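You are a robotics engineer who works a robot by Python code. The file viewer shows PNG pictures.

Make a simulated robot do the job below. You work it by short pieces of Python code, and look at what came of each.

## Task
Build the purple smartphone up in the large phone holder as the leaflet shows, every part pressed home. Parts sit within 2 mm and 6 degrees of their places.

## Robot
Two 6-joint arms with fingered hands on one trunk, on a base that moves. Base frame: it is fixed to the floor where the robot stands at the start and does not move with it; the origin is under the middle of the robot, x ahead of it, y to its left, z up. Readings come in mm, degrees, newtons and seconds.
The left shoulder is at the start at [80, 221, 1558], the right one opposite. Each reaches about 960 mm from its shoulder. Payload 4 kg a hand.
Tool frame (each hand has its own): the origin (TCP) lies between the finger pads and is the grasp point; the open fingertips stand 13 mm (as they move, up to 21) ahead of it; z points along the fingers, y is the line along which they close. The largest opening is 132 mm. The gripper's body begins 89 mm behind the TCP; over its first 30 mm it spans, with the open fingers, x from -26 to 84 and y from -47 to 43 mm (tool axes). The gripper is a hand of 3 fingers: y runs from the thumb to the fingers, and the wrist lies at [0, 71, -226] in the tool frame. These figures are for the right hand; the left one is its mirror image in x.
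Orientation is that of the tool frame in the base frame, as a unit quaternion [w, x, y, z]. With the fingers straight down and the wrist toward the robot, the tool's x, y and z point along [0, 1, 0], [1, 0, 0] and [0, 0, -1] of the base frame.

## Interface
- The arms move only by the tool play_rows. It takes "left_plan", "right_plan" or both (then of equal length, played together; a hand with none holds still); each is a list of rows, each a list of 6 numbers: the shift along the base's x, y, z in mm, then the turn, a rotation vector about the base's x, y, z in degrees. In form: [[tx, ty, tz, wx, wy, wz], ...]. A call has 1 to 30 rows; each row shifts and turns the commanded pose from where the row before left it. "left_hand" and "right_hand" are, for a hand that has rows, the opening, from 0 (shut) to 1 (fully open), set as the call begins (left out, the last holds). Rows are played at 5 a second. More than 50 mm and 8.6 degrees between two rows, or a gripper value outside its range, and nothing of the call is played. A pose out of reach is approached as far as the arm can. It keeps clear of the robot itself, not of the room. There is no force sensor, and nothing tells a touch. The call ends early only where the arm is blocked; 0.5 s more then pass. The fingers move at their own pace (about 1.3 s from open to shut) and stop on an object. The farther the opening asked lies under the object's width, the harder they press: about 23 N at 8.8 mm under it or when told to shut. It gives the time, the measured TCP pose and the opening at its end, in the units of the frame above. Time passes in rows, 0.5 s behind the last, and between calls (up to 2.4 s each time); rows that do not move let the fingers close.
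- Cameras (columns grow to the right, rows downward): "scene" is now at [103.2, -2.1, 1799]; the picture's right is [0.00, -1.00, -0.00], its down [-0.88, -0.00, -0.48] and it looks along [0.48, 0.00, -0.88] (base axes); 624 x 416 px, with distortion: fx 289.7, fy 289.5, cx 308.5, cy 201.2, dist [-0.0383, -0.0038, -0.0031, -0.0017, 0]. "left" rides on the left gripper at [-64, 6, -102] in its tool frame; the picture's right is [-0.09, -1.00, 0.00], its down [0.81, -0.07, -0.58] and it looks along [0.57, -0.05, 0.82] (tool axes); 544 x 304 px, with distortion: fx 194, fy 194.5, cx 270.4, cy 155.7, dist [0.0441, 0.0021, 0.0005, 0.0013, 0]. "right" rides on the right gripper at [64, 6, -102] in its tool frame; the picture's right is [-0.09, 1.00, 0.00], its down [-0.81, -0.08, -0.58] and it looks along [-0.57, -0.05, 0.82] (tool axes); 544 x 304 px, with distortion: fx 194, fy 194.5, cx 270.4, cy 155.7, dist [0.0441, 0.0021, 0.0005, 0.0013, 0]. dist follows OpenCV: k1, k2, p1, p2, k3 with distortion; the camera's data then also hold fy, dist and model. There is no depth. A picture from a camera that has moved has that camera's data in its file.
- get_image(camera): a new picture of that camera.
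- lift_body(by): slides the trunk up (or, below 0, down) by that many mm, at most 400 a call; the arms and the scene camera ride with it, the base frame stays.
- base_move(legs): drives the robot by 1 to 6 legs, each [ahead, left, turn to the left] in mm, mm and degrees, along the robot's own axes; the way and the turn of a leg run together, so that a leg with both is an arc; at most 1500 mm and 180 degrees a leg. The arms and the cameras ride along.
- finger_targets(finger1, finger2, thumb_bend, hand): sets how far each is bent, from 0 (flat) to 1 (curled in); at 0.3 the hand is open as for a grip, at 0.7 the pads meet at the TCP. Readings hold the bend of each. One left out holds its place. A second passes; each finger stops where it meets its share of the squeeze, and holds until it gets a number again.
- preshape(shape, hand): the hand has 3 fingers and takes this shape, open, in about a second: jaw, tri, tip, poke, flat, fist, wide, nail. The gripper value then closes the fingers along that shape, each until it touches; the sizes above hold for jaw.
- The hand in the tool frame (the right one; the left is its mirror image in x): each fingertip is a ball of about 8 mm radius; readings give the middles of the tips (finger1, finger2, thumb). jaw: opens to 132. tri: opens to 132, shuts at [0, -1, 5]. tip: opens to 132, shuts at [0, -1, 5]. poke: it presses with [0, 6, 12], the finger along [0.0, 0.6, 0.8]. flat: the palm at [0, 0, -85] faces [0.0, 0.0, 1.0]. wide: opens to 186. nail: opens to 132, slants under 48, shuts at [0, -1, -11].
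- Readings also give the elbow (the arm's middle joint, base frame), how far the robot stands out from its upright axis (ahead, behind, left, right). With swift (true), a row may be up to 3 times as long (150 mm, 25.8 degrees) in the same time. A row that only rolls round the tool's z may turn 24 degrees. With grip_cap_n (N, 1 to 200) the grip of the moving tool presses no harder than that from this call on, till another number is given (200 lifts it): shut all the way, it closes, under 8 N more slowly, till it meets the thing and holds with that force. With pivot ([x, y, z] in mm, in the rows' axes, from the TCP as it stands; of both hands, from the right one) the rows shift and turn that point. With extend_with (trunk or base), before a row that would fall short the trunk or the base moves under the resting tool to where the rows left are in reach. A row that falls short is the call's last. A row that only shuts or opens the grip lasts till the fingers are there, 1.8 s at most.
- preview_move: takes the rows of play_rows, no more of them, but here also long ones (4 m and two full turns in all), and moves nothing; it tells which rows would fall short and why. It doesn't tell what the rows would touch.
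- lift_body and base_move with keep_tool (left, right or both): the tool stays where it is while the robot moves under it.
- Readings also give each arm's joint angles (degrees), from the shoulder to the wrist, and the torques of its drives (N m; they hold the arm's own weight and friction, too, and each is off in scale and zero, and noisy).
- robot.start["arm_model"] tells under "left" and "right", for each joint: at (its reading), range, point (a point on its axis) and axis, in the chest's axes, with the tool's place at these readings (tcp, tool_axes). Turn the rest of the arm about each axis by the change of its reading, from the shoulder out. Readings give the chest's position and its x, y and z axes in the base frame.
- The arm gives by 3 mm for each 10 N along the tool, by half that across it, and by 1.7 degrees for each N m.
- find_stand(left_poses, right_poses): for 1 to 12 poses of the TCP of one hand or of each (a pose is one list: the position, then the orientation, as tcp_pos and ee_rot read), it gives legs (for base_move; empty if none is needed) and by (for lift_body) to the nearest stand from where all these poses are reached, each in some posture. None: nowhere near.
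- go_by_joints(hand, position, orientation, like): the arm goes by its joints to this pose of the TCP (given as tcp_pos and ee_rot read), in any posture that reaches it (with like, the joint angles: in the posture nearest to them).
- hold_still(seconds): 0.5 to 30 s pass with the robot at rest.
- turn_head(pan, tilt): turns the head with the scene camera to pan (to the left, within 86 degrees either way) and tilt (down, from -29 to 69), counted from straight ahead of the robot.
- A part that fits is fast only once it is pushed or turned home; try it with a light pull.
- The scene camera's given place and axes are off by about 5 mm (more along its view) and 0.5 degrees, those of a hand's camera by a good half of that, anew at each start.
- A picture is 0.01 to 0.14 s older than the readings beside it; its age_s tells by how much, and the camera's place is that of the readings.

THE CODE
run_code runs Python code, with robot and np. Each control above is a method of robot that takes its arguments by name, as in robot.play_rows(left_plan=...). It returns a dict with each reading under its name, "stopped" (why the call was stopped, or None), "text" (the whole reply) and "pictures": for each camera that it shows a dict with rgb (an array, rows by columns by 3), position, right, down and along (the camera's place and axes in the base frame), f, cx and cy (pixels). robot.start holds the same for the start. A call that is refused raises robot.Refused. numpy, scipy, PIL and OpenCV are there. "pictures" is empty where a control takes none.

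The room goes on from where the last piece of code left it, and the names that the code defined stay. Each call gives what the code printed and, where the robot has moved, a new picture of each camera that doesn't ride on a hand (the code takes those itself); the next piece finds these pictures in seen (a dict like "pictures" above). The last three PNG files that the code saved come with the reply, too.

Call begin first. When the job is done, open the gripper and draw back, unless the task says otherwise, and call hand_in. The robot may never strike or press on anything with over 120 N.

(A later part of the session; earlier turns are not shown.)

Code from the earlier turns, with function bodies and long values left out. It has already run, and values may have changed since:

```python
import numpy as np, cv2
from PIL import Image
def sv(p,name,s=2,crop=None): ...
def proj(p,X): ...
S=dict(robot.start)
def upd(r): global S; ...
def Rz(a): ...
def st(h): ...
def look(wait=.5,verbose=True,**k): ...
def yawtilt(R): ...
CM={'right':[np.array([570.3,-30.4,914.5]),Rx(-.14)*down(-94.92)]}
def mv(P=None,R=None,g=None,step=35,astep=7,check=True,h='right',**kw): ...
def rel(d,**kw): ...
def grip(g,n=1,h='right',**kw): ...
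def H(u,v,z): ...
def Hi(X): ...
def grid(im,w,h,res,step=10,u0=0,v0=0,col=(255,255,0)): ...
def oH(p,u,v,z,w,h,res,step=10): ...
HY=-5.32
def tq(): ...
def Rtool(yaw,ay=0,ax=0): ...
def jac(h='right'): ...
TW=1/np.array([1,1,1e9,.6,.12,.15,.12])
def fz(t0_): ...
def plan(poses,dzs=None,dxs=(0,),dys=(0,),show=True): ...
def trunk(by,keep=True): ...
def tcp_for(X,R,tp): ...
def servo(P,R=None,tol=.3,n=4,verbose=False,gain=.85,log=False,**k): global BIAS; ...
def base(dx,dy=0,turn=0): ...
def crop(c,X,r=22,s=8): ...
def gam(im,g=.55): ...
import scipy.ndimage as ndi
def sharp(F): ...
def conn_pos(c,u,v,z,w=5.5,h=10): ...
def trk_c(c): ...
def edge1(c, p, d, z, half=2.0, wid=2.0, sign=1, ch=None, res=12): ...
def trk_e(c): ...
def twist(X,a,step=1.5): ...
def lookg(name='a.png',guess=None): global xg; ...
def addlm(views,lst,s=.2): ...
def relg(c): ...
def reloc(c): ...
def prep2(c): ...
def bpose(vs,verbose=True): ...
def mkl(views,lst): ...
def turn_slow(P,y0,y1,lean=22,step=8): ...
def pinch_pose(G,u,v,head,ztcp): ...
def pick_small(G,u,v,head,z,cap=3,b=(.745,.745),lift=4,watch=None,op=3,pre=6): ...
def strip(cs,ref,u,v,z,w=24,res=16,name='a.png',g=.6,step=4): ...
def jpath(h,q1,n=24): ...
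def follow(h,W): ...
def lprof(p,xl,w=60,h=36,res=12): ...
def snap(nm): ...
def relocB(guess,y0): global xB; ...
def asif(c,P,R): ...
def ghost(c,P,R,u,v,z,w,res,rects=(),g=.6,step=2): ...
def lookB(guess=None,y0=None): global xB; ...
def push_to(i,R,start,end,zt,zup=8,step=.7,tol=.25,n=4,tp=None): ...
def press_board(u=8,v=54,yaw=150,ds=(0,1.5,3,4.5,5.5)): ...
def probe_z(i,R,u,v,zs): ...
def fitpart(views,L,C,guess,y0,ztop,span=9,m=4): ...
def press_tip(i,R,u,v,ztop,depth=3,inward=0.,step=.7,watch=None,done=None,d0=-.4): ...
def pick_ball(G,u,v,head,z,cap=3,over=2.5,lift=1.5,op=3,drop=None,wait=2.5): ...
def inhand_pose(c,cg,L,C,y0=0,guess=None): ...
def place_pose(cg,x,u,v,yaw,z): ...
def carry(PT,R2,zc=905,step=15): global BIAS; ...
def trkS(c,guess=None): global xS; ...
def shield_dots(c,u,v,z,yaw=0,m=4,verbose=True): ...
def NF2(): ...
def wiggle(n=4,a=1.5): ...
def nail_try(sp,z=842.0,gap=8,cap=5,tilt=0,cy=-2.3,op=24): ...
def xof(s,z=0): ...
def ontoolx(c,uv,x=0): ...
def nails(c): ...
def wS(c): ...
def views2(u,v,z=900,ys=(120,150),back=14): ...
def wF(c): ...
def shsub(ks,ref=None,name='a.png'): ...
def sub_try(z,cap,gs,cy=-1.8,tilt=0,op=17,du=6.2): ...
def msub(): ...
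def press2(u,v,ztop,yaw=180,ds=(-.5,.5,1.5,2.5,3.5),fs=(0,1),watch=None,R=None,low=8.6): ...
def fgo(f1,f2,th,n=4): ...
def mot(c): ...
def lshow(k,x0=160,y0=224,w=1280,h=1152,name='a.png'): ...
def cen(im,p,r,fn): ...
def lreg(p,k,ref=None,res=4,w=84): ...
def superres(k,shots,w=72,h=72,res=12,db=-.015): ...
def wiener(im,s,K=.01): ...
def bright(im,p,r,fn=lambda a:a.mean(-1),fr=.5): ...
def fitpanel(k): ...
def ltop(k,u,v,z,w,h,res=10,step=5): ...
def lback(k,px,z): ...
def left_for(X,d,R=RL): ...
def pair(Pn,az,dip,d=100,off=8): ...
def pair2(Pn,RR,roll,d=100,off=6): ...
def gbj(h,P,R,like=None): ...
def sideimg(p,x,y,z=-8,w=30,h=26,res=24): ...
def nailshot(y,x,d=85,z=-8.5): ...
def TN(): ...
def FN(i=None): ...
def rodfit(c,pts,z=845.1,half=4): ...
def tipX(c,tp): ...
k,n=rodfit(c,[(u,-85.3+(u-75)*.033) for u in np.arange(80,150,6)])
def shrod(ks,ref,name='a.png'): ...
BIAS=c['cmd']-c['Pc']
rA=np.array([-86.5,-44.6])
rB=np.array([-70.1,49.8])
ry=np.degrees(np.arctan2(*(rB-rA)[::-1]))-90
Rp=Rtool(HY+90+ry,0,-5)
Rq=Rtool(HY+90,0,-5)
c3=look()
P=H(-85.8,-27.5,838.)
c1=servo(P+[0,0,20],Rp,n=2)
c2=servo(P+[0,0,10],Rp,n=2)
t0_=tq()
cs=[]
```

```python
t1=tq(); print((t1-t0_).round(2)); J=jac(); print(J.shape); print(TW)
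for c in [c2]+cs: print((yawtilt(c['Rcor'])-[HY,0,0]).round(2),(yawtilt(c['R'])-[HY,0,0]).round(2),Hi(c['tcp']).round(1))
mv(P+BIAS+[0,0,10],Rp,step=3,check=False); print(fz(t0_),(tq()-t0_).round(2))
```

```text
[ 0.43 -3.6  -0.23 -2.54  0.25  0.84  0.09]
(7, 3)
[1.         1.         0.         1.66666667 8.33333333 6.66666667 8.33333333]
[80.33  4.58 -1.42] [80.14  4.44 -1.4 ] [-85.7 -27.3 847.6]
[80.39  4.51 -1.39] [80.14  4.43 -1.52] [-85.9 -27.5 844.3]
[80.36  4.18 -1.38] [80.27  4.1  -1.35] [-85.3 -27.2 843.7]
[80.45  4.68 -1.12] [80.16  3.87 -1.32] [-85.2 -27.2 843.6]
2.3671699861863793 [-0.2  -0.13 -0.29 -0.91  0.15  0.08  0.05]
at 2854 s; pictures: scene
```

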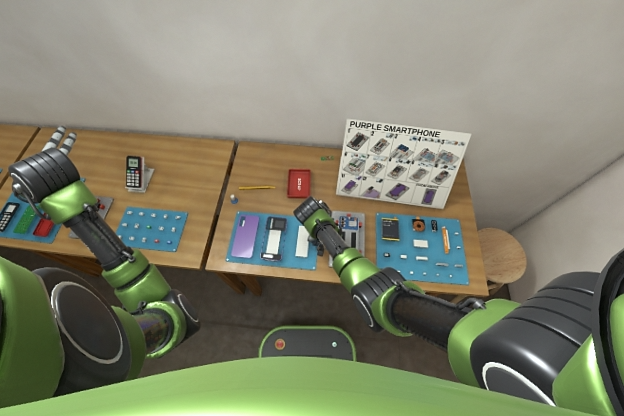

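```python
mv(H(-85.8,-15,895),Rtool(HY+80.1),step=10)
grip(60/132,6); upd(robot.preshape(shape='jaw',hand='right')); fgo(.52,.52,.0)
c=look(); st('right')
sv(c,'a.png',2)
Image.fromarray(grid(gam(oH(c,-80,40,841.9,110,230,5,0),.7),110,230,5,10,-80,40)).save('b.png')
```

```text
fingers [0.52, 0.52, 0.03] [[12.0, 37.3, 5.5], [-12.4, 37.3, 5.1], [-0.5, -104.3, -15.3]]
loc {'hTL': 0.13, 'rTL': 0.06, 'lTR': 0.11, 'frS1': 0.14, 'frS2': 0.07, 'frS3': 0.09, 'frS4': 0.08, 'earp': 0.02, 'subC': 0.11} {'stripLL': (14, 0.04), 'stripLR': (14, -0.0), 'stripLB': (3, 0.04), 'stripLT': (3, 0.08), 'stripRL': (14, 0.03), 'stripRR': (14, -0.08), 'stripRB': (3, 0.04), 'stripRT': (3, 0.04), 'frisL': (9, -0.03), 'frisR': (7, 0.14), 'plateR': (10, -0.05), 'plateB': (4, 0.26), 'plateT': (8, 0.01), 'matLT': (2, 0.03), 'sTLT': (2, 0.15), 'sTRR': (3, 0.01), 'sTRT': (2, 0.06), 'sBLT': (2, -0.02), 'sBRR': (3, -0.07), 'sBRT': (2, 0.09), 'sTR': (2, 0.01), 'sBR': (2, 0.13), 'sBB': (3, -0.04)} d [-0.57 -0.6  -0.73 -0.04 -0.14  0.2 ] sig [0.07 0.06 0.05 0.03 0.04 0.03]
right t 2861.2 [611.4  50.1 895.6] rv [-0.5 -0.2 74.8] gap 129.3 J [-29.3, 16.0, 0.0, 61.4, -28.8, -105.6, -46.2] chestz 1583.1
at 2861 s; pictures: scene, a.png, b.png
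```

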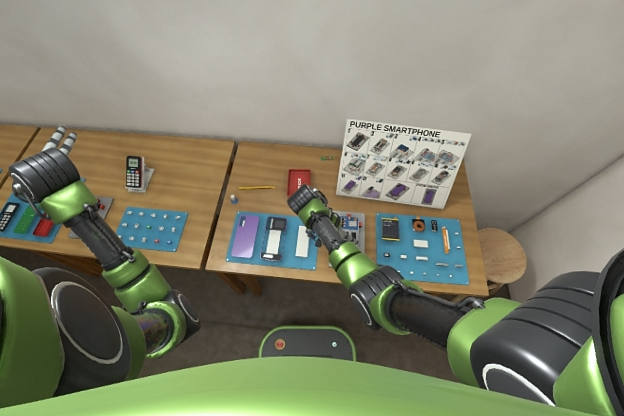

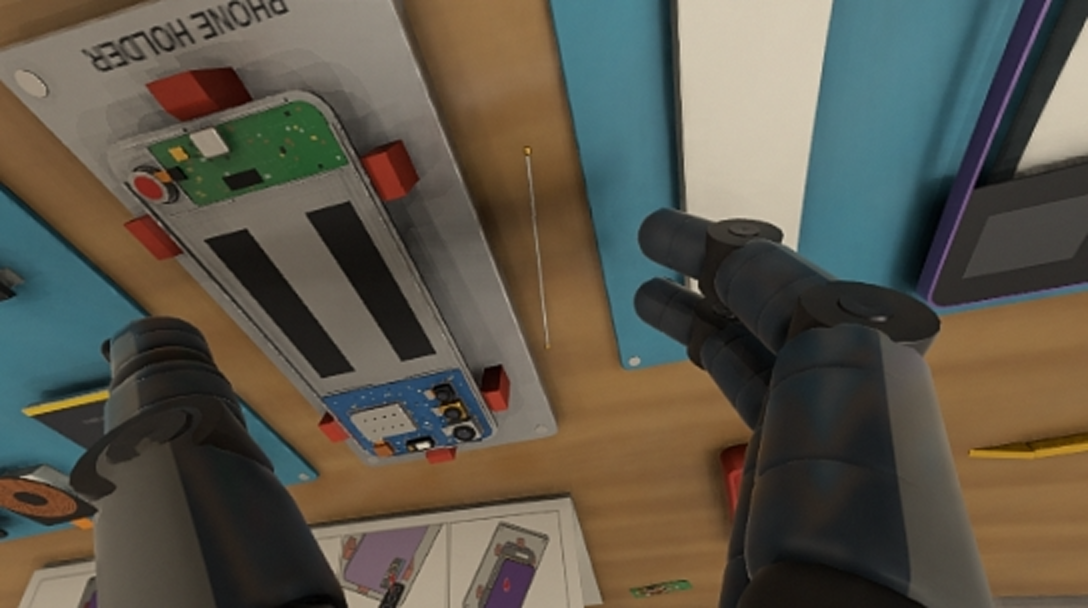

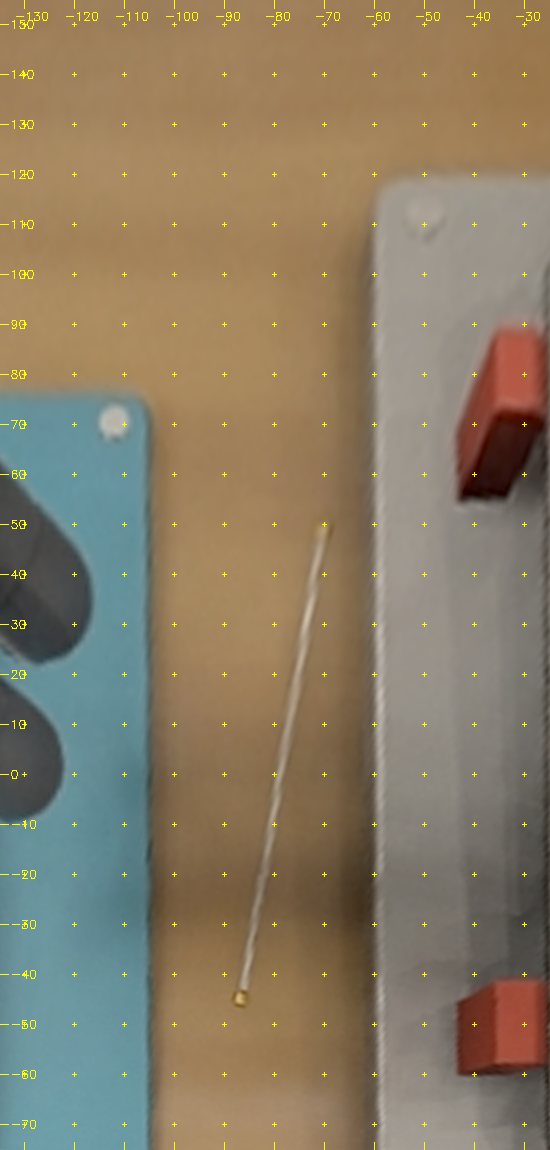

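```python
print([j['range'] for j in robot.start['arm_model']['right']['joints']] if 'joints' in robot.start['arm_model']['right'] else robot.start['arm_model']['right'])
Rd=Rtool(HY+80.1,0,4); tpd=np.array([0,37.3,5.3])
poses=[(tcp_for(H(-79,0,850.5),Rd,tpd),Rd),(tcp_for(H(-85,100,850.5),Rtool(HY+92,0,4),tpd),Rtool(HY+92,0,4)),(H(-92,100,839),Rtool(HY+92,0,-5)),(H(-33,-15,868),Rq)]
plan(poses,dxs=(-60,0,60),dys=(0,60,120),dzs=(0,-30,-60))
plan(poses,dzs=(0,))
```

```text
{'at': [45.31, 41.12, 0.0, 32.7, -27.84, -102.67, -44.4], 'range': [[-107.0, 107.0], [-66.0, 124.0], [0.0, 0.0], [2.0, 147.0], [-164.0, 164.0], [-115.0, 115.0], [-172.0, 172.0]], 'point': [[74.8, -218.9, 104.2], [75.1, -219.0, 0.6], [127.4, -271.7, -83.9], [269.5, -414.9, -256.1], [336.2, -482.2, -322.7], [493.4, -641.0, -386.9], [448.7, -641.1, -440.7]], 'axis': [[0.0031, -0.0012, -1.0], [-0.7109, -0.7033, -0.0014], [0.0, 0.0, 0.0], [-0.7109, -0.7033, -0.0014], [0.6763, -0.683, -0.2758], [-0.5385, -0.7139, 0.4477], [-0.6387, -0.0007, -0.7694]], 'slides': [False, False, False, False, False, False, False], 'tcp': [423.9, -641.3, -612.9], 'tool_axes': [[0.0001, 1.0, -0.0011], [1.0, -0.0001, 0.0053], [0.0053, -0.0011, -1.0]]}
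[(np.float64(23.9), 0, 60, 120, [[72.0, -96.0, -59.0], [50.0, -83.0, -66.0], [46.0, -78.0, -65.0], [82.0, -87.0, -74.0]]), (np.float64(21.7), -30, 60, 120, [[79.0, -101.0, -62.0], [60.0, -88.0, -70.0], [56.0, -84.0, -69.0], [89.0, -91.0, -77.0]]), (np.float64(19.3), -60, 0, 120, [[74.0, -102.0, -66.0], [50.0, -87.0, -71.0], [46.0, -83.0, -70.0], [85.0, -94.0, -80.0]])]
[(-74.6, 0, 0, 0, [[47.0, -98.0, -45.0], [14.0, -76.0, -48.0], [14.0, -68.0, -48.0], [66.0, -93.0, -60.0]])]
at 2861 s; pictures: none, as the robot has not moved
```

```python
print({k:S[k] for k in S if 'out' in k or 'stand' in k})
for dy in (0,60,120):
    plan(poses,dys=(dy,),dzs=(0,-20,-40,-60,-80,-100))
print(H(0,-150,0))
```

```text
{'stands out': [552.0, 290.0, 660.0, 317.0], 'left hand out of reach, approached as far as the arm can': 'row 1 (row 1: joint 5 at its end (1 is at the shoulder); short by 31.0 mm and 7.0 degrees)', "left joints allow a turn about the tool's z of": [90.0, -50.0], "right joints allow a turn about the tool's z of": [220.0, -120.0], 'right hand out of reach, approached as far as the arm can': 'row 5 (row 5: the arm is stretched; short by 4.0 mm and 0.0 degrees)'}
[(np.float64(5.4), -60, 0, 0, [[65.0, -109.0, -53.0], [35.0, -91.0, -59.0], [27.0, -83.0, -56.0], [79.0, -102.0, -65.0]]), (np.float64(4.2), -80, 0, 0, [[70.0, -112.0, -55.0], [44.0, -95.0, -62.0], [38.0, -89.0, -59.0], [83.0, -105.0, -67.0]]), (np.float64(0.0), -100, 0, 0, [[74.0, -115.0, -57.0], [50.0, -99.0, -65.0], [46.0, -93.0, -62.0], [87.0, -108.0, -69.0]])]
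[(np.float64(13.1), -60, 0, 60, [[71.0, -106.0, -59.0], [45.0, -90.0, -65.0], [40.0, -84.0, -63.0], [83.0, -99.0, -73.0]]), (np.float64(8.8), -80, 0, 60, [[75.0, -109.0, -62.0], [51.0, -94.0, -69.0], [47.0, -89.0, -66.0], [87.0, -102.0, -75.0]]), (np.float64(7.3), -40, 0, 60, [[66.0, -103.0, -57.0], [36.0, -86.0, -62.0], [29.0, -79.0, -60.0], [79.0, -96.0, -71.0]])]
[(np.float64(19.3), -60, 0, 120, [[74.0, -102.0, -66.0], [50.0, -87.0, -71.0], [46.0, -83.0, -70.0], [85.0, -94.0, -80.0]]), (np.float64(15.6), -40, 0, 120, [[69.0, -99.0, -64.0], [42.0, -84.0, -68.0], [38.0, -79.0, -67.0], [81.0, -91.0, -78.0]]), (np.float64(15.2), -80, 0, 120, [[78.0, -105.0, -68.0], [56.0, -91.0, -74.0], [52.0, -87.0, -73.0], [89.0, -97.0, -82.0]])]
[470.43322383 -22.07471688   0.        ]
at 2861 s; pictures: none, as the robot has not moved
```

```python
print(S['left_tcp_pos'])
rel([0,0,20]); base(0,120); mv(H(-60,0,915),Rtool(HY+85),step=20); trunk(-55)
c=look(); st('right'); print(S['left_tcp_pos'])
P=tcp_for(H(-79,0,850.5),Rd,tpd); mv(P+BIAS+[0,0,25],Rd,step=10); c=servo(P+[0,0,25],Rd,n=2); print(S['right_fingertips'])
def rodends(c,u0,v0,w=60,h=150,z=841.9,res=6,name='b.png'):
    Image.fromarray(grid(gam(oH(c,u0,v0,z,w,h,res,0),.7),w,h,res,10,u0,v0)).save(name)
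rodends(c,-80,10); sv(c,'a.png',2)
```

```text
[627.3, 704.1, 1311.2]
base [141.7 107.5   0. ] -> [140.6, 233.2, -0.1]
trunk 1582.4 -> 1530.7 read-cmd [ 2.6 -0.1 -1.9]
loc {'hTR': 0.07, 'rTL': 0.1, 'frS1': 0.12, 'frS2': 0.03, 'frS3': 0.06, 'frS4': 0.04, 'shL': 0.05, 'earp': 0.02, 'subC': 0.13, 'motor': 0.3} {'stripLL': (14, 0.03), 'stripLR': (14, -0.01), 'stripLB': (3, 0.08), 'stripLT': (3, 0.01), 'stripRL': (14, 0.01), 'stripRR': (14, -0.03), 'stripRB': (3, 0.06), 'stripRT': (3, -0.06), 'frisL': (9, -0.01), 'frisR': (8, 0.08), 'frisT': (3, 0.03), 'plateR': (9, -0.02), 'plateT': (11, 0.06), 'sTLT': (2, 0.17), 'sTRR': (3, 0.05), 'sTRT': (2, 0.04), 'sBLT': (2, 0.14), 'sBRR': (3, 0.01), 'sBRT': (2, 0.12), 'sTR': (2, -0.03), 'sTT': (1, -0.04)} d [ 0.76  0.29 -0.92  0.14 -0.12  0.02] sig [0.07 0.07 0.05 0.04 0.05 0.03]
right t 2869.0 [628.2  23.4 912.9] rv [ 0.1 -0.4 79.6] gap 129.3 J [-11.3, 6.7, 0.0, 86.2, -38.1, -105.7, -74.6] chestz 1530.6
[627.9, 822.4, 1257.6]
servo [-42.81, -6.23, 883.39] [80.06, -3.71, 1.08] err [-0.11 -0.09  0.  ] n 22 bias [-0.8  0.4  1.6]
[[12.0, 37.3, 5.5], [-12.4, 37.3, 5.1], [-0.5, -104.3, -15.3]]
at 2873 s; pictures: scene, b.png, a.png
```

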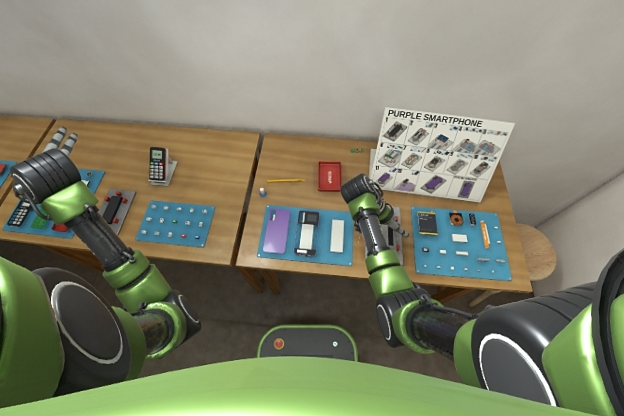

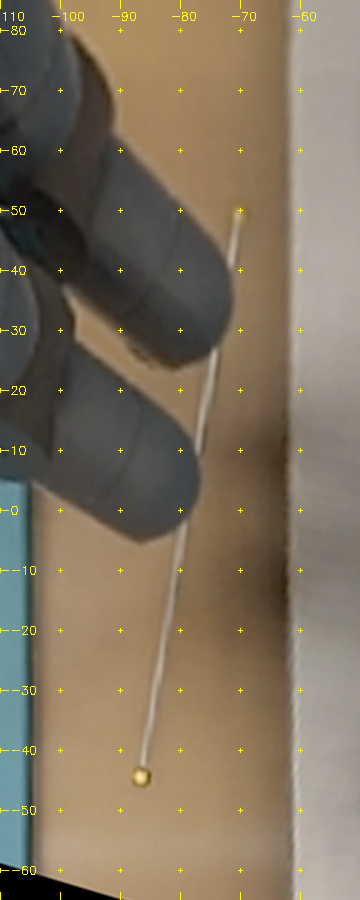

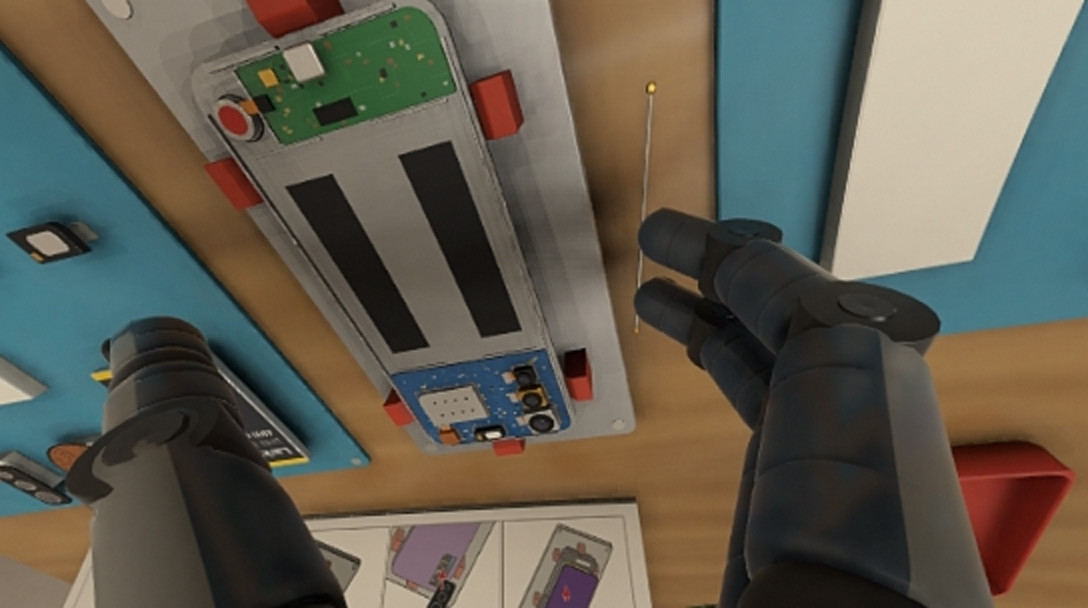

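```python
P=tcp_for(H(-78.75,0,850.5),Rd,tpd)
mv(P+BIAS+[0,0,6],Rd,step=5,check=False); servo(P+[0,0,6],Rd,n=1); mv(P+BIAS+[0,0,2],Rd,step=2,check=False); c=servo(P+[0,0,2],Rd,n=2,tol=.2); t0_=tq(); b_=CM['right'][0]-c['Pc']
for d in (-.8,0,.7,1.3):
    mv(P+b_-[0,0,d],step=1.3,check=False); c=look(verbose=False,wait=0,sp=2.5); F=fz(t0_); print(d,tipX(c,tpd).round(2),c['nfid'],round(F,1),S['right_fingertips'])
    if F>3.5: break
c0=c
dirn=(H(np.sin(np.radians(7)),np.cos(np.radians(7)),0)-H(0,0,0))
rel(dirn*10,step=1.5,check=False); c=look(verbose=False,wait=0,sp=2.5); print(tipX(c,tpd).round(2),round(fz(t0_),1),S['right_fingertips'])
Image.fromarray(np.hstack([grid(gam(oH(k,-80,10,841.9,50,140,6,0),.7),50,140,6,10,-80,10) for k in (c0,c)])).save('b.png'); sv(c,'a.png',2)
```

```text
servo [-42.23, -6.73, 864.11] [80.07, -3.71, 1.08] err [0.42 0.19 0.28] n 19 bias [-0.3  0.7  2. ]
servo [-42.46, -6.07, 860.46] [80.06, -3.7, 1.09] err [-0.26  0.02 -0.07] n 19 bias [-0.9  0.4  1.4]
-0.8 [-79.36  -0.42 851.49] 20 1.3 [[12.0, 37.3, 5.5], [-12.4, 37.3, 5.1], [-0.5, -104.3, -15.3]]
0 [-79.09  -0.82 850.81] 20 -0.0 [[12.0, 37.3, 5.5], [-12.4, 37.3, 5.1], [-0.5, -104.3, -15.3]]
0.7 [-78.9   -0.54 850.76] 19 0.1 [[12.0, 37.3, 5.5], [-12.4, 37.3, 5.1], [-0.5, -104.3, -15.3]]
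1.3 [-79.1   -0.71 849.25] 18 2.0 [[12.0, 37.3, 5.5], [-12.4, 37.3, 5.1], [-0.5, -104.3, -15.3]]
[-78.41   9.23 849.09] 1.4 [[12.0, 37.3, 5.5], [-12.4, 37.3, 5.1], [-0.5, -104.3, -15.3]]
at 2882 s; pictures: scene, b.png, a.png
```

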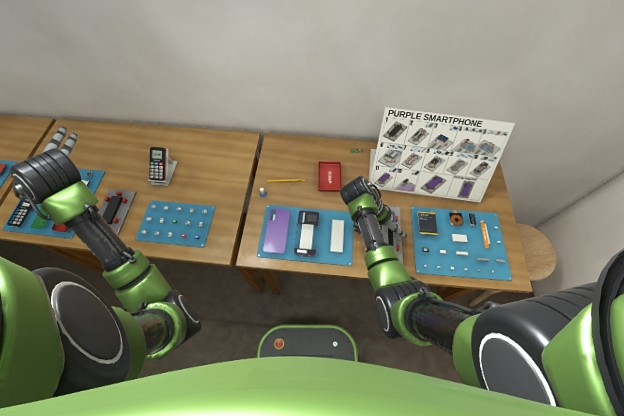

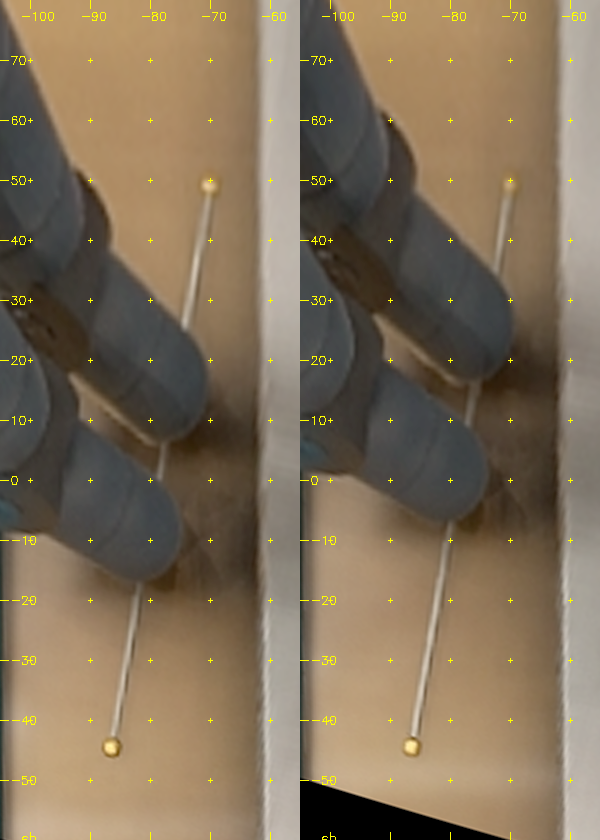

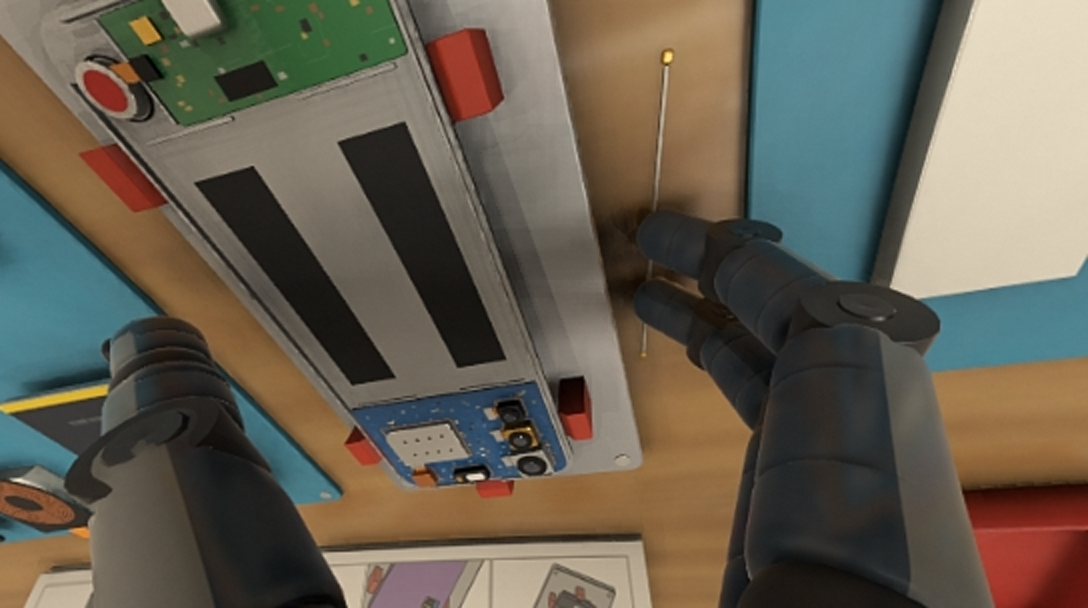

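```python
t0_=tq()
for k in range(4):
    rel([0,0,-.7],check=False); c=look(verbose=False,wait=0,sp=2.5); F=fz(t0_); print(tipX(c,tpd).round(2),c['nfid'],round(F,1),S['right_fingertips'],S['right_bend'])
    if F>2.5: break
c0=c
rel(dirn*8,step=1.5,check=False); c=look(verbose=False,wait=0,sp=2.5); print(tipX(c,tpd).round(2),round(fz(t0_),1),S['right_fingertips'])
Image.fromarray(np.hstack([grid(gam(oH(k,-80,10,841.9,50,140,6,0),.7),50,140,6,10,-80,10) for k in (c0,c)])).save('b.png'); sv(c,'a.png',2)
```

```text
[-78.42   9.36 849.05] 20 -0.6 [[11.8, 36.1, 5.4], [-12.4, 37.3, 5.1], [-0.5, -104.3, -15.3]] [0.53, 0.52, 0.06]
[-78.18   9.36 849.17] 21 -0.2 [[12.1, 38.5, 5.5], [-12.3, 38.1, 6.5], [-0.5, -104.3, -15.3]] [0.51, 0.52, 0.06]
[-78.79   9.59 848.66] 21 1.5 [[12.1, 38.1, 4.7], [-12.1, 36.9, 5.0], [-0.5, -104.3, -15.3]] [0.52, 0.52, 0.06]
[-78.55  10.01 848.11] 22 0.5 [[11.9, 34.6, 4.2], [-12.4, 38.8, 4.3], [-0.5, -104.3, -15.3]] [0.54, 0.52, 0.06]
[-77.39  16.84 849.62] 2.9 [[12.1, 37.9, 6.6], [-11.1, 37.8, 5.1], [-0.5, -104.3, -15.3]]
at 2887 s; pictures: scene, b.png, a.png
```

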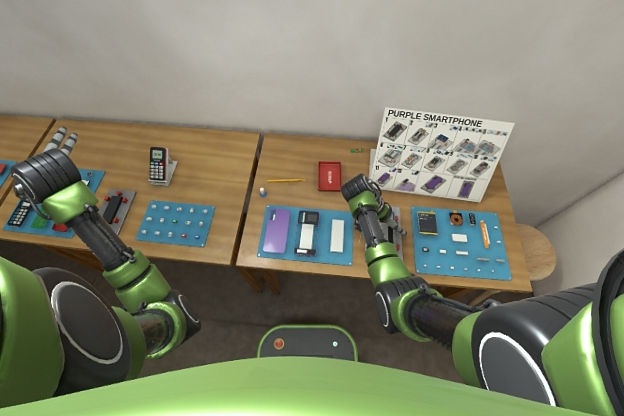

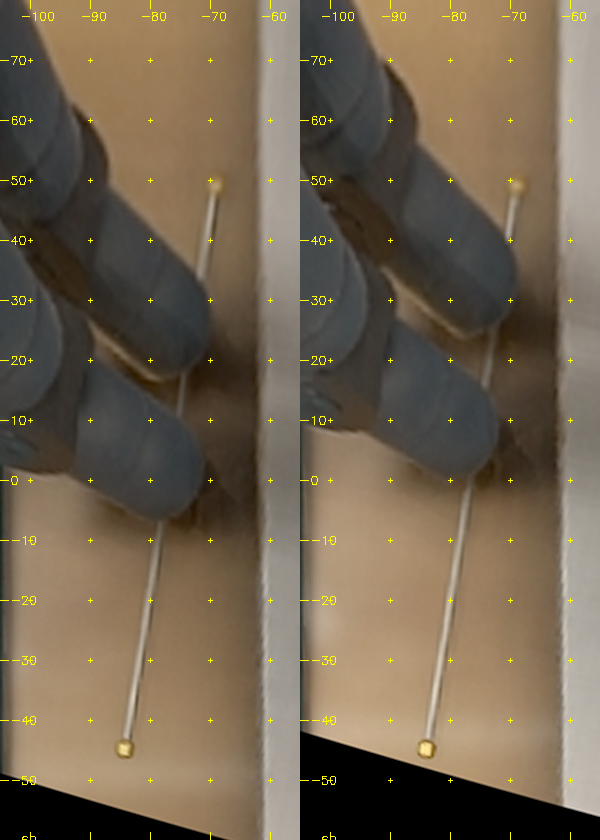

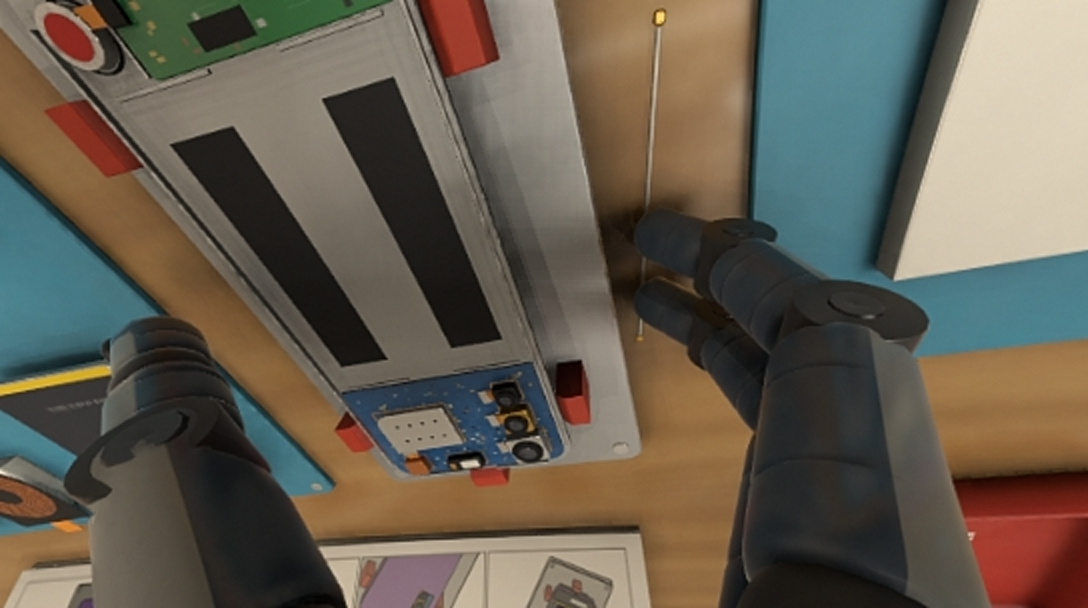

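```python
rel([0,0,25],step=5,check=False); fgo(.38,.38,0)
def rodfitv(c,vs,uf,z=841.3,half=4):
    out=[]
    for v in vs:
        s=np.arange(-half,half,1/12); X=np.array([H(uf(v+b)+a,v+b,z) for a in s for b in np.linspace(-2,2,5)]); uv=proj(c,X).astype(np.float32)
        g=cv2.remap(c['rgb'].astype(np.float32),uv[:,:1],uv[:,1:],cv2.INTER_CUBIC).reshape(len(s),5,3).mean(1)[:,2]; d=ndi.gaussian_filter1d(g,4)-ndi.gaussian_filter1d(g,16); i=d.argmax()
        if d[i]>3 and 4<i<len(s)-5: out.append((v,uf(v)+s[i]))
    out=np.array(out); k=np.polyfit(out[:,0],out[:,1],1)
    for th in (1.,.5,.35):
        m=np.abs(out[:,1]-np.polyval(k,out[:,0]))<th
        if m.sum()>=3: k=np.polyfit(out[m,0],out[m,1],1)
    return k,int(m.sum())
c=look(verbose=False); k,n=rodfitv(c,np.arange(-40,46,5),lambda v:-77+.16*v); print(k,n,np.degrees(np.arctan(k[0])))
rodends(c,-80,10,z=841.3); sv(c,'a.png',2)
```

```text
Traceback (most recent call last):
  File "code332", line 1, in <module>
    rel([0,0,25],step=5,check=False); fgo(.38,.38,0)
                                      ~~~^^^^^^^^^^^
  File "code273", line 5, in fgo
    else: raise Short('fingers did not get there %s'%b)
          ^^^^^^^^^^^^^^^^^^^^^^^^^^^^^^^^^^^^^^^^^^^^^
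Short: fingers did not get there [0.38 0.38 0.06]
at 2895 s; pictures: scene
```

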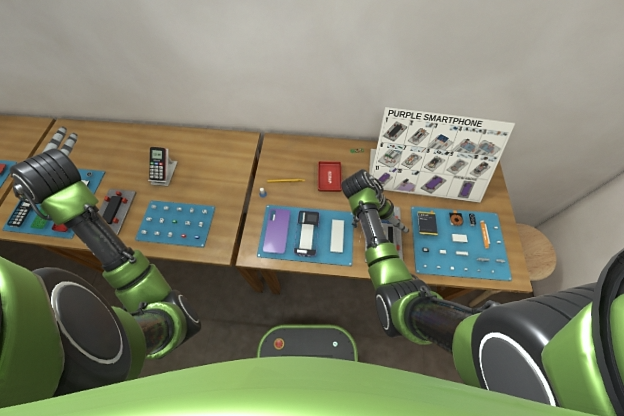

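```python
def rodfitv(c,vs,uf,z=841.3,half=4):
    out=[]
    for v in vs:
        s=np.arange(-half,half,1/12); X=np.array([H(uf(v+b)+a,v+b,z) for a in s for b in np.linspace(-2,2,5)]); uv=proj(c,X).astype(np.float32)
        g=cv2.remap(c['rgb'].astype(np.float32),uv[:,:1],uv[:,1:],cv2.INTER_CUBIC).reshape(len(s),5,3).mean(1)[:,2]; d=ndi.gaussian_filter1d(g,4)-ndi.gaussian_filter1d(g,16); i=d.argmax()
        if d[i]>3 and 4<i<len(s)-5: out.append((v,uf(v)+s[i]))
    out=np.array(out); k=np.polyfit(out[:,0],out[:,1],1)
    for th in (1.,.5,.35):
        m=np.abs(out[:,1]-np.polyval(k,out[:,0]))<th
        if m.sum()>=3: k=np.polyfit(out[m,0],out[m,1],1)
    return k,int(m.sum())
print(S['right_fingertips'])
c=look(verbose=False); k,n=rodfitv(c,np.arange(-40,46,5),lambda v:-77+.16*v); print(k,n,np.degrees(np.arctan(k[0])))
rodends(c,-80,10,z=841.3); sv(c,'a.png',2)
```

```text
[[12.2, 60.5, 6.7], [-12.1, 61.0, 5.0], [-0.5, -104.3, -15.3]]
[  0.16338837 -76.86495241] 18 9.279469775383955
at 2895 s; pictures: scene, b.png, a.png
```

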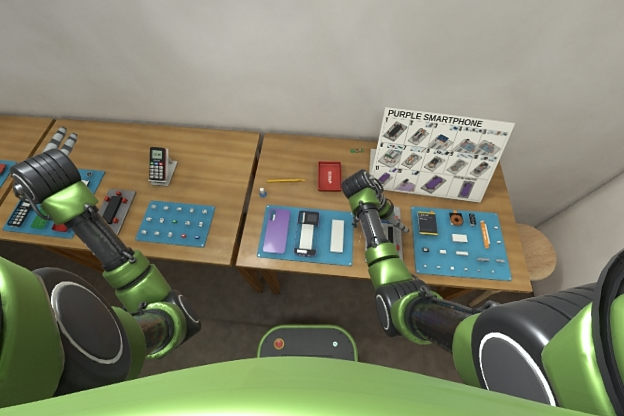

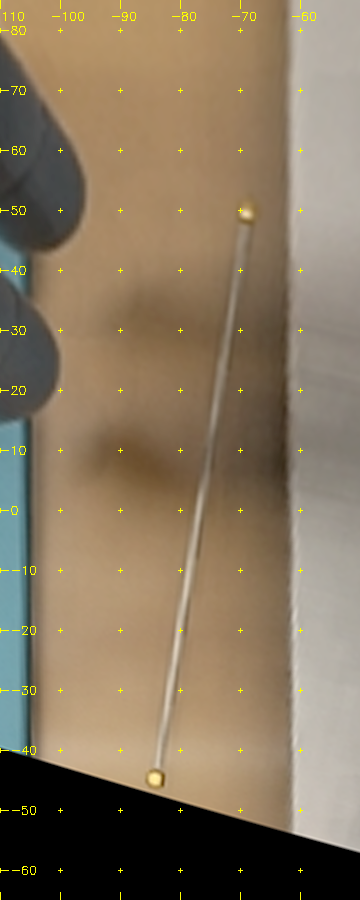

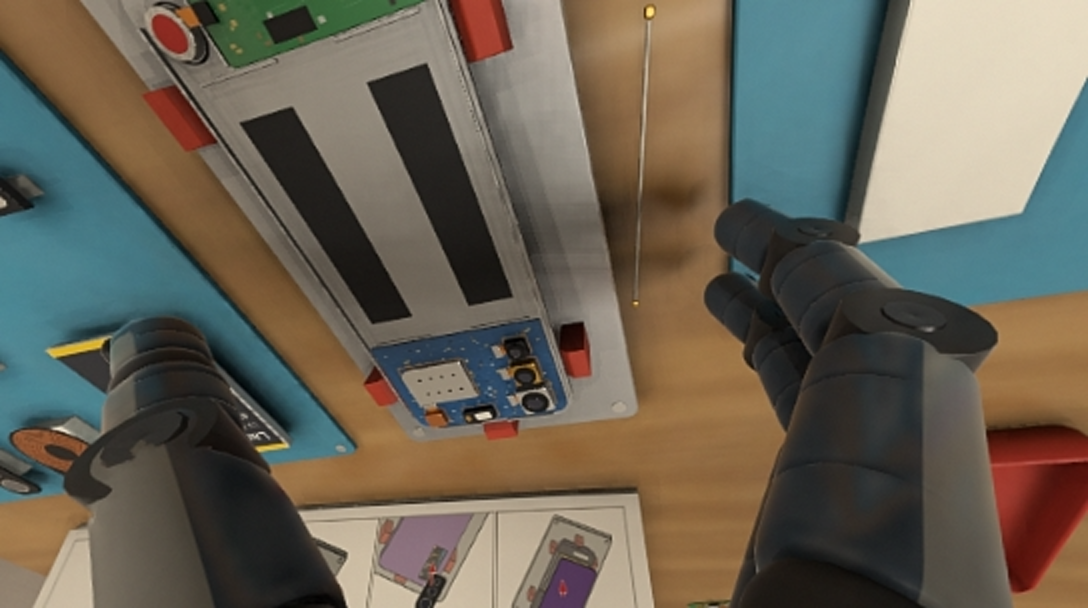

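```python
Rd=Rtool(HY+80.7,0,-1); tpd=np.array([0,60.7,5.7])
P=tcp_for(H(np.polyval(k,-8),-8,849.5),Rd,tpd)
mv(P+BIAS+[0,0,20],Rd,step=8); mv(P+BIAS+[0,0,6],Rd,step=5,check=False); servo(P+[0,0,6],Rd,n=1); mv(P+BIAS+[0,0,2],Rd,step=2,check=False); c=servo(P+[0,0,2],Rd,n=2,tol=.2); t0_=tq(); b_=CM['right'][0]-c['Pc']
for d in (-.8,0,.7,1.4,2.1):
    mv(P+b_-[0,0,d],step=1.3,check=False); c=look(verbose=False,wait=0,sp=2.5); F=fz(t0_); print(d,tipX(c,tpd).round(2),c['nfid'],round(F,1),S['right_fingertips'])
    if F>3.5: break
c0=c
rel(dirn*8,step=1.5,check=False); c=look(verbose=False,wait=0,sp=2.5); print(tipX(c,tpd).round(2),round(fz(t0_),1),S['right_fingertips'])
Image.fromarray(np.hstack([grid(gam(oH(k_,-80,10,841.3,50,140,6,0),.7),50,140,6,10,-80,10) for k_ in (c0,c)])).save('b.png'); sv(c,'a.png',2)
```

```text
servo [-17.99, -18.03, 859.93] [80.6, 0.87, -0.46] err [0.22 0.17 0.21] n 19 bias [-0.8  0.5  1.6]
servo [-18.2, -17.7, 856.22] [80.59, 0.86, -0.45] err [-0.12 -0.   -0.08] n 21 bias [-0.9  0.5  1.5]
-0.8 [-78.49  -8.06 850.15] 22 0.5 [[12.2, 60.5, 6.7], [-12.1, 61.0, 5.0], [-0.5, -104.3, -15.3]]
0 [-78.72  -7.9  849.99] 21 0.5 [[12.2, 60.5, 6.7], [-12.1, 61.0, 5.0], [-0.5, -104.3, -15.3]]
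0.7 [-78.23  -7.91 849.49] 22 1.1 [[12.2, 60.5, 6.7], [-12.1, 61.0, 5.0], [-0.5, -104.3, -15.3]]
1.4 [-78.42  -8.05 848.05] 21 2.0 [[12.4, 60.5, 4.7], [-12.1, 61.0, 5.0], [-0.5, -104.3, -15.3]]
2.1 [-78.34  -8.09 847.73] 21 0.4 [[11.8, 62.0, 4.5], [-12.1, 61.0, 5.0], [-0.5, -104.3, -15.3]]
[-77.35   0.45 847.38] -0.6 [[12.4, 63.2, 4.8], [-12.1, 61.0, 5.0], [-0.5, -104.3, -15.3]]
at 2904 s; pictures: scene, b.png, a.png
```

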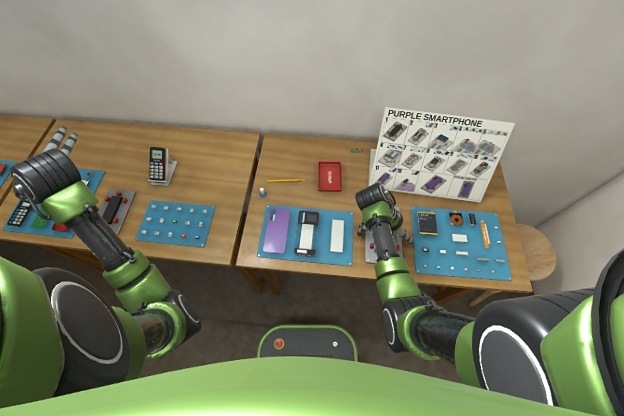

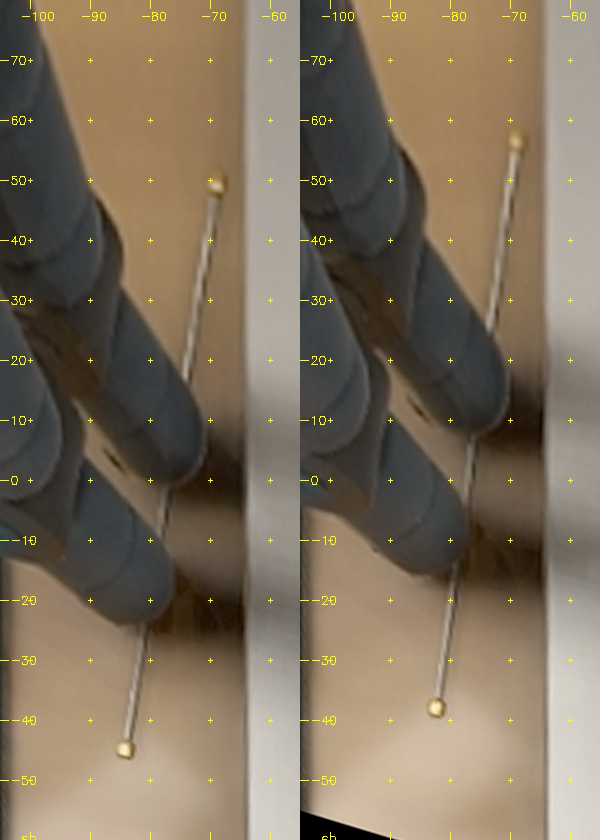

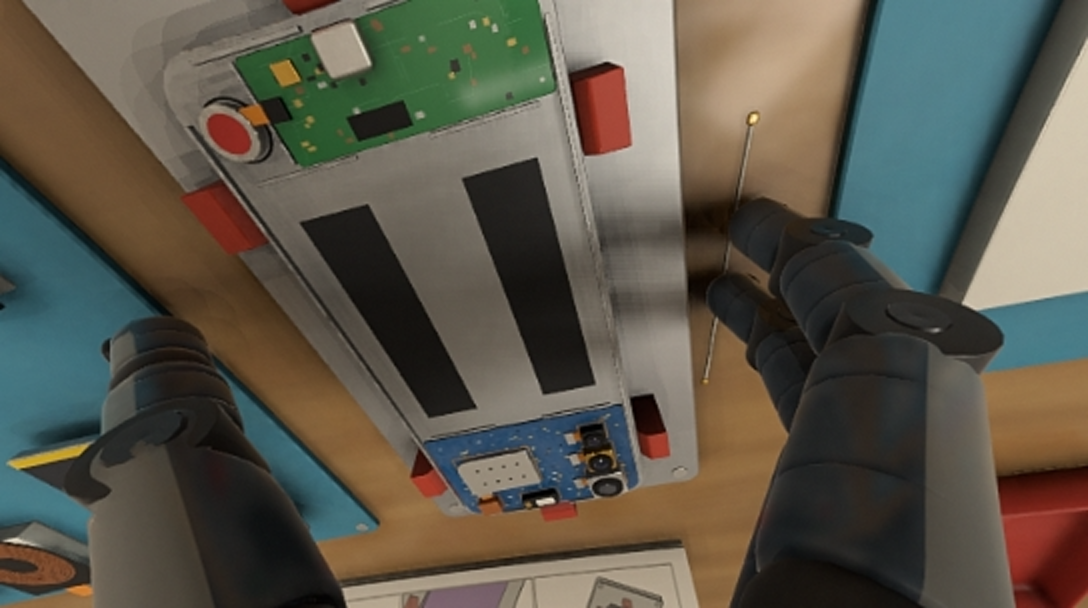

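```python
def plug(c,u,v,z=841.4,w=16):
    im=oH(c,u,v,z,w,w,10,0).astype(float); g=im[...,0]+im[...,1]-1.2*im[...,2]; d=ndi.gaussian_filter(g,7)-ndi.gaussian_filter(g,22); i,j=np.unravel_index(d.argmax(),d.shape)
    return np.array([u-w/2+(j+.5)/10,v+w/2-(i+.5)/10]).round(2),round(d.max(),1)
pa=np.array([-82.3,-37.8]); pb=np.array([-68.8,56.5]); cs=[]
for i in range(4):
    X=CM['right'][0]+CM['right'][1].apply(tpd); Rn=Rz(1.5)*CM['right'][1]
    mv(X+(H(0,12,0)-H(0,0,0))-Rn.apply(tpd),Rn,step=2,check=False); c=look(verbose=False,wait=0,sp=2.5); cs.append(c)
    a,sa=plug(c,pa[0],pa[1]+8,w=20); b,sb=plug(c,pb[0],pb[1]+8,w=20); print(tipX(c,tpd).round(2),c['nfid'],round(fz(t0_),1),S['right_fingertips'][:2],a,sa,b,sb)
    ok=a[1]-pa[1]>8; pa,pb=a,b
    if not ok: break
Image.fromarray(np.hstack([grid(gam(oH(k_,-80,40,841.3,50,160,5,0),.7),50,160,5,10,-80,40) for k_ in cs])).save('b.png'); sv(c,'a.png',2)
```

```text
[-76.9   11.65 847.92] 22 1.6 [[13.0, 60.6, 5.3], [-12.1, 61.0, 5.0]] [-85.25 -27.45] 48.0 [-72.45  67.25] 41.8
[-77.01  23.44 848.11] 19 -1.2 [[11.8, 60.3, 5.5], [-12.1, 61.0, 5.0]] [-86.  -16.9] 55.4 [-71.6  77.6] 36.1
[-77.09  35.39 848.34] 15 -0.5 [[11.8, 60.3, 5.5], [-12.2, 61.5, 7.1]] [-85.35  -6.75] 54.6 [-73.35  87.95] 34.5
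[-77.04  47.17 847.81] 14 -1.5 [[12.4, 60.8, 3.7], [-12.2, 61.4, 4.7]] [-83.9   4.3] 49.0 [-74.1  99.2] 36.8
at 2912 s; pictures: scene, b.png, a.png
```

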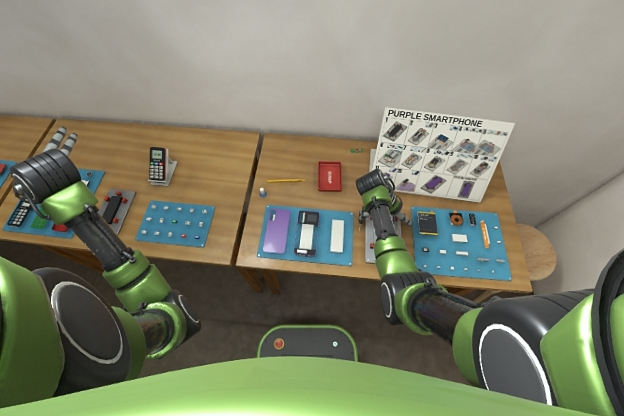

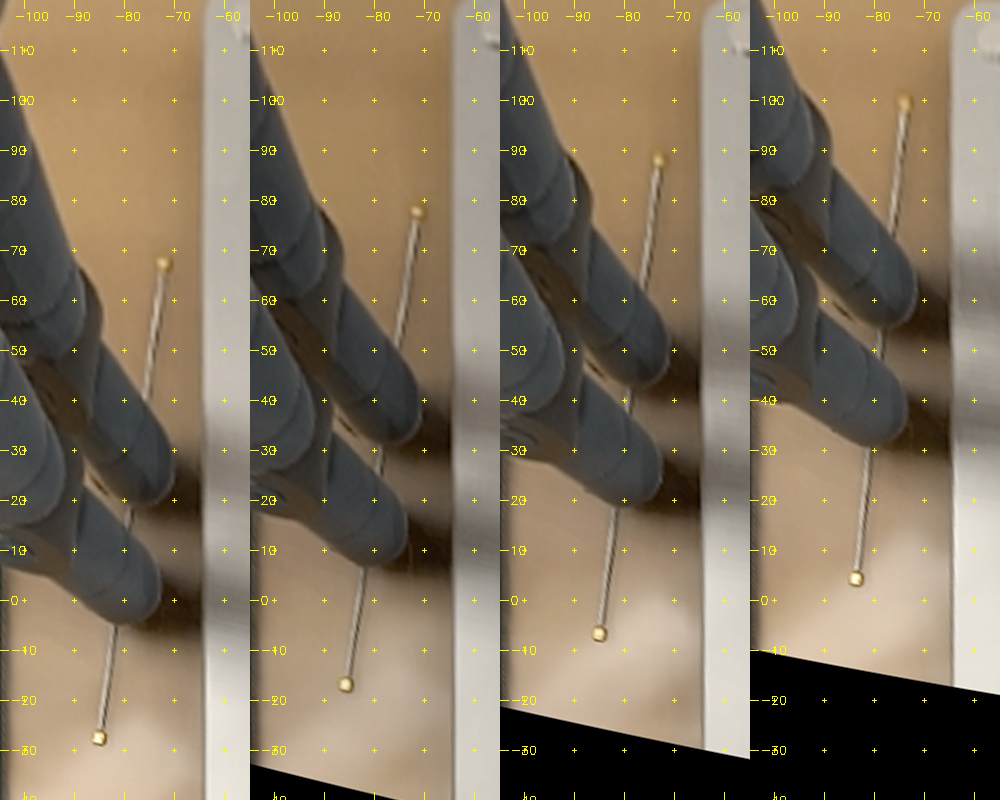

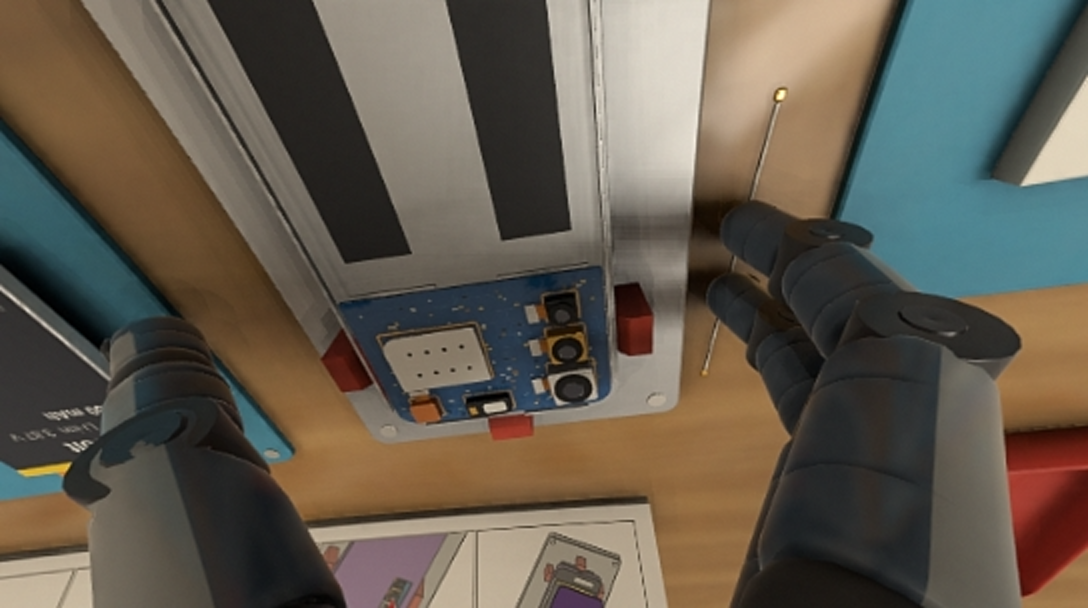

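```python
cs=[]
for i in range(4):
    X=CM['right'][0]+CM['right'][1].apply(tpd); Rn=Rz(1.5)*CM['right'][1]
    mv(X+(H(-.7,12,0)-H(0,0,0))-Rn.apply(tpd),Rn,step=2); c=look(verbose=False,wait=0,sp=2.5); cs.append(c)
    a,sa=plug(c,pa[0],pa[1]+8,w=20); b,sb=plug(c,pb[0],pb[1]+8,w=20); print(tipX(c,tpd).round(2),c['nfid'],round(fz(t0_),1),S['right_fingertips'][:2],a,sa,b,sb)
    ok=a[1]-pa[1]>8; pa,pb=a,b
    if not ok: break
rel([0,0,3],step=1,check=False); rel([0,0,25],step=6); c=look(verbose=False); cs.append(c); st('right')
Image.fromarray(np.hstack([grid(gam(oH(k_,-80,90,841.3,50,160,5,0),.7),50,160,5,10,-80,90) for k_ in cs])).save('b.png'); sv(c,'a.png',2)
```

```text
[-77.48  58.94 848.11] 14 -0.9 [[12.4, 61.5, 4.3], [-12.2, 61.4, 4.7]] [-81.75  14.75] 51.5 [-76.05 110.45] 36.5
[-77.81  71.29 848.45] 13 -2.6 [[12.1, 60.2, 4.8], [-12.3, 59.6, 5.4]] [-82.8  26. ] 49.3 [-72.6 121.4] 35.1
[-78.89  82.69 848.67] 11 -2.7 [[11.5, 61.4, 6.4], [-12.0, 61.9, 4.2]] [-83.95  35.85] 53.3 [-72.95 131.05] 42.0
[-80.13  94.48 847.87] 10 -3.7 [[10.8, 59.4, 5.1], [-11.9, 59.8, 4.5]] [-85.4  46. ] 54.4 [-73.6 141. ] 37.8
right t 2923.2 [717.3 -25.2 878.8] rv [ 0.7 -0.5 86.9] gap 152.5 J [-3.7, 20.5, 0.0, 61.8, -38.7, -88.1, -79.9] chestz 1528.8
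at 2923 s; pictures: scene, b.png, a.png
```

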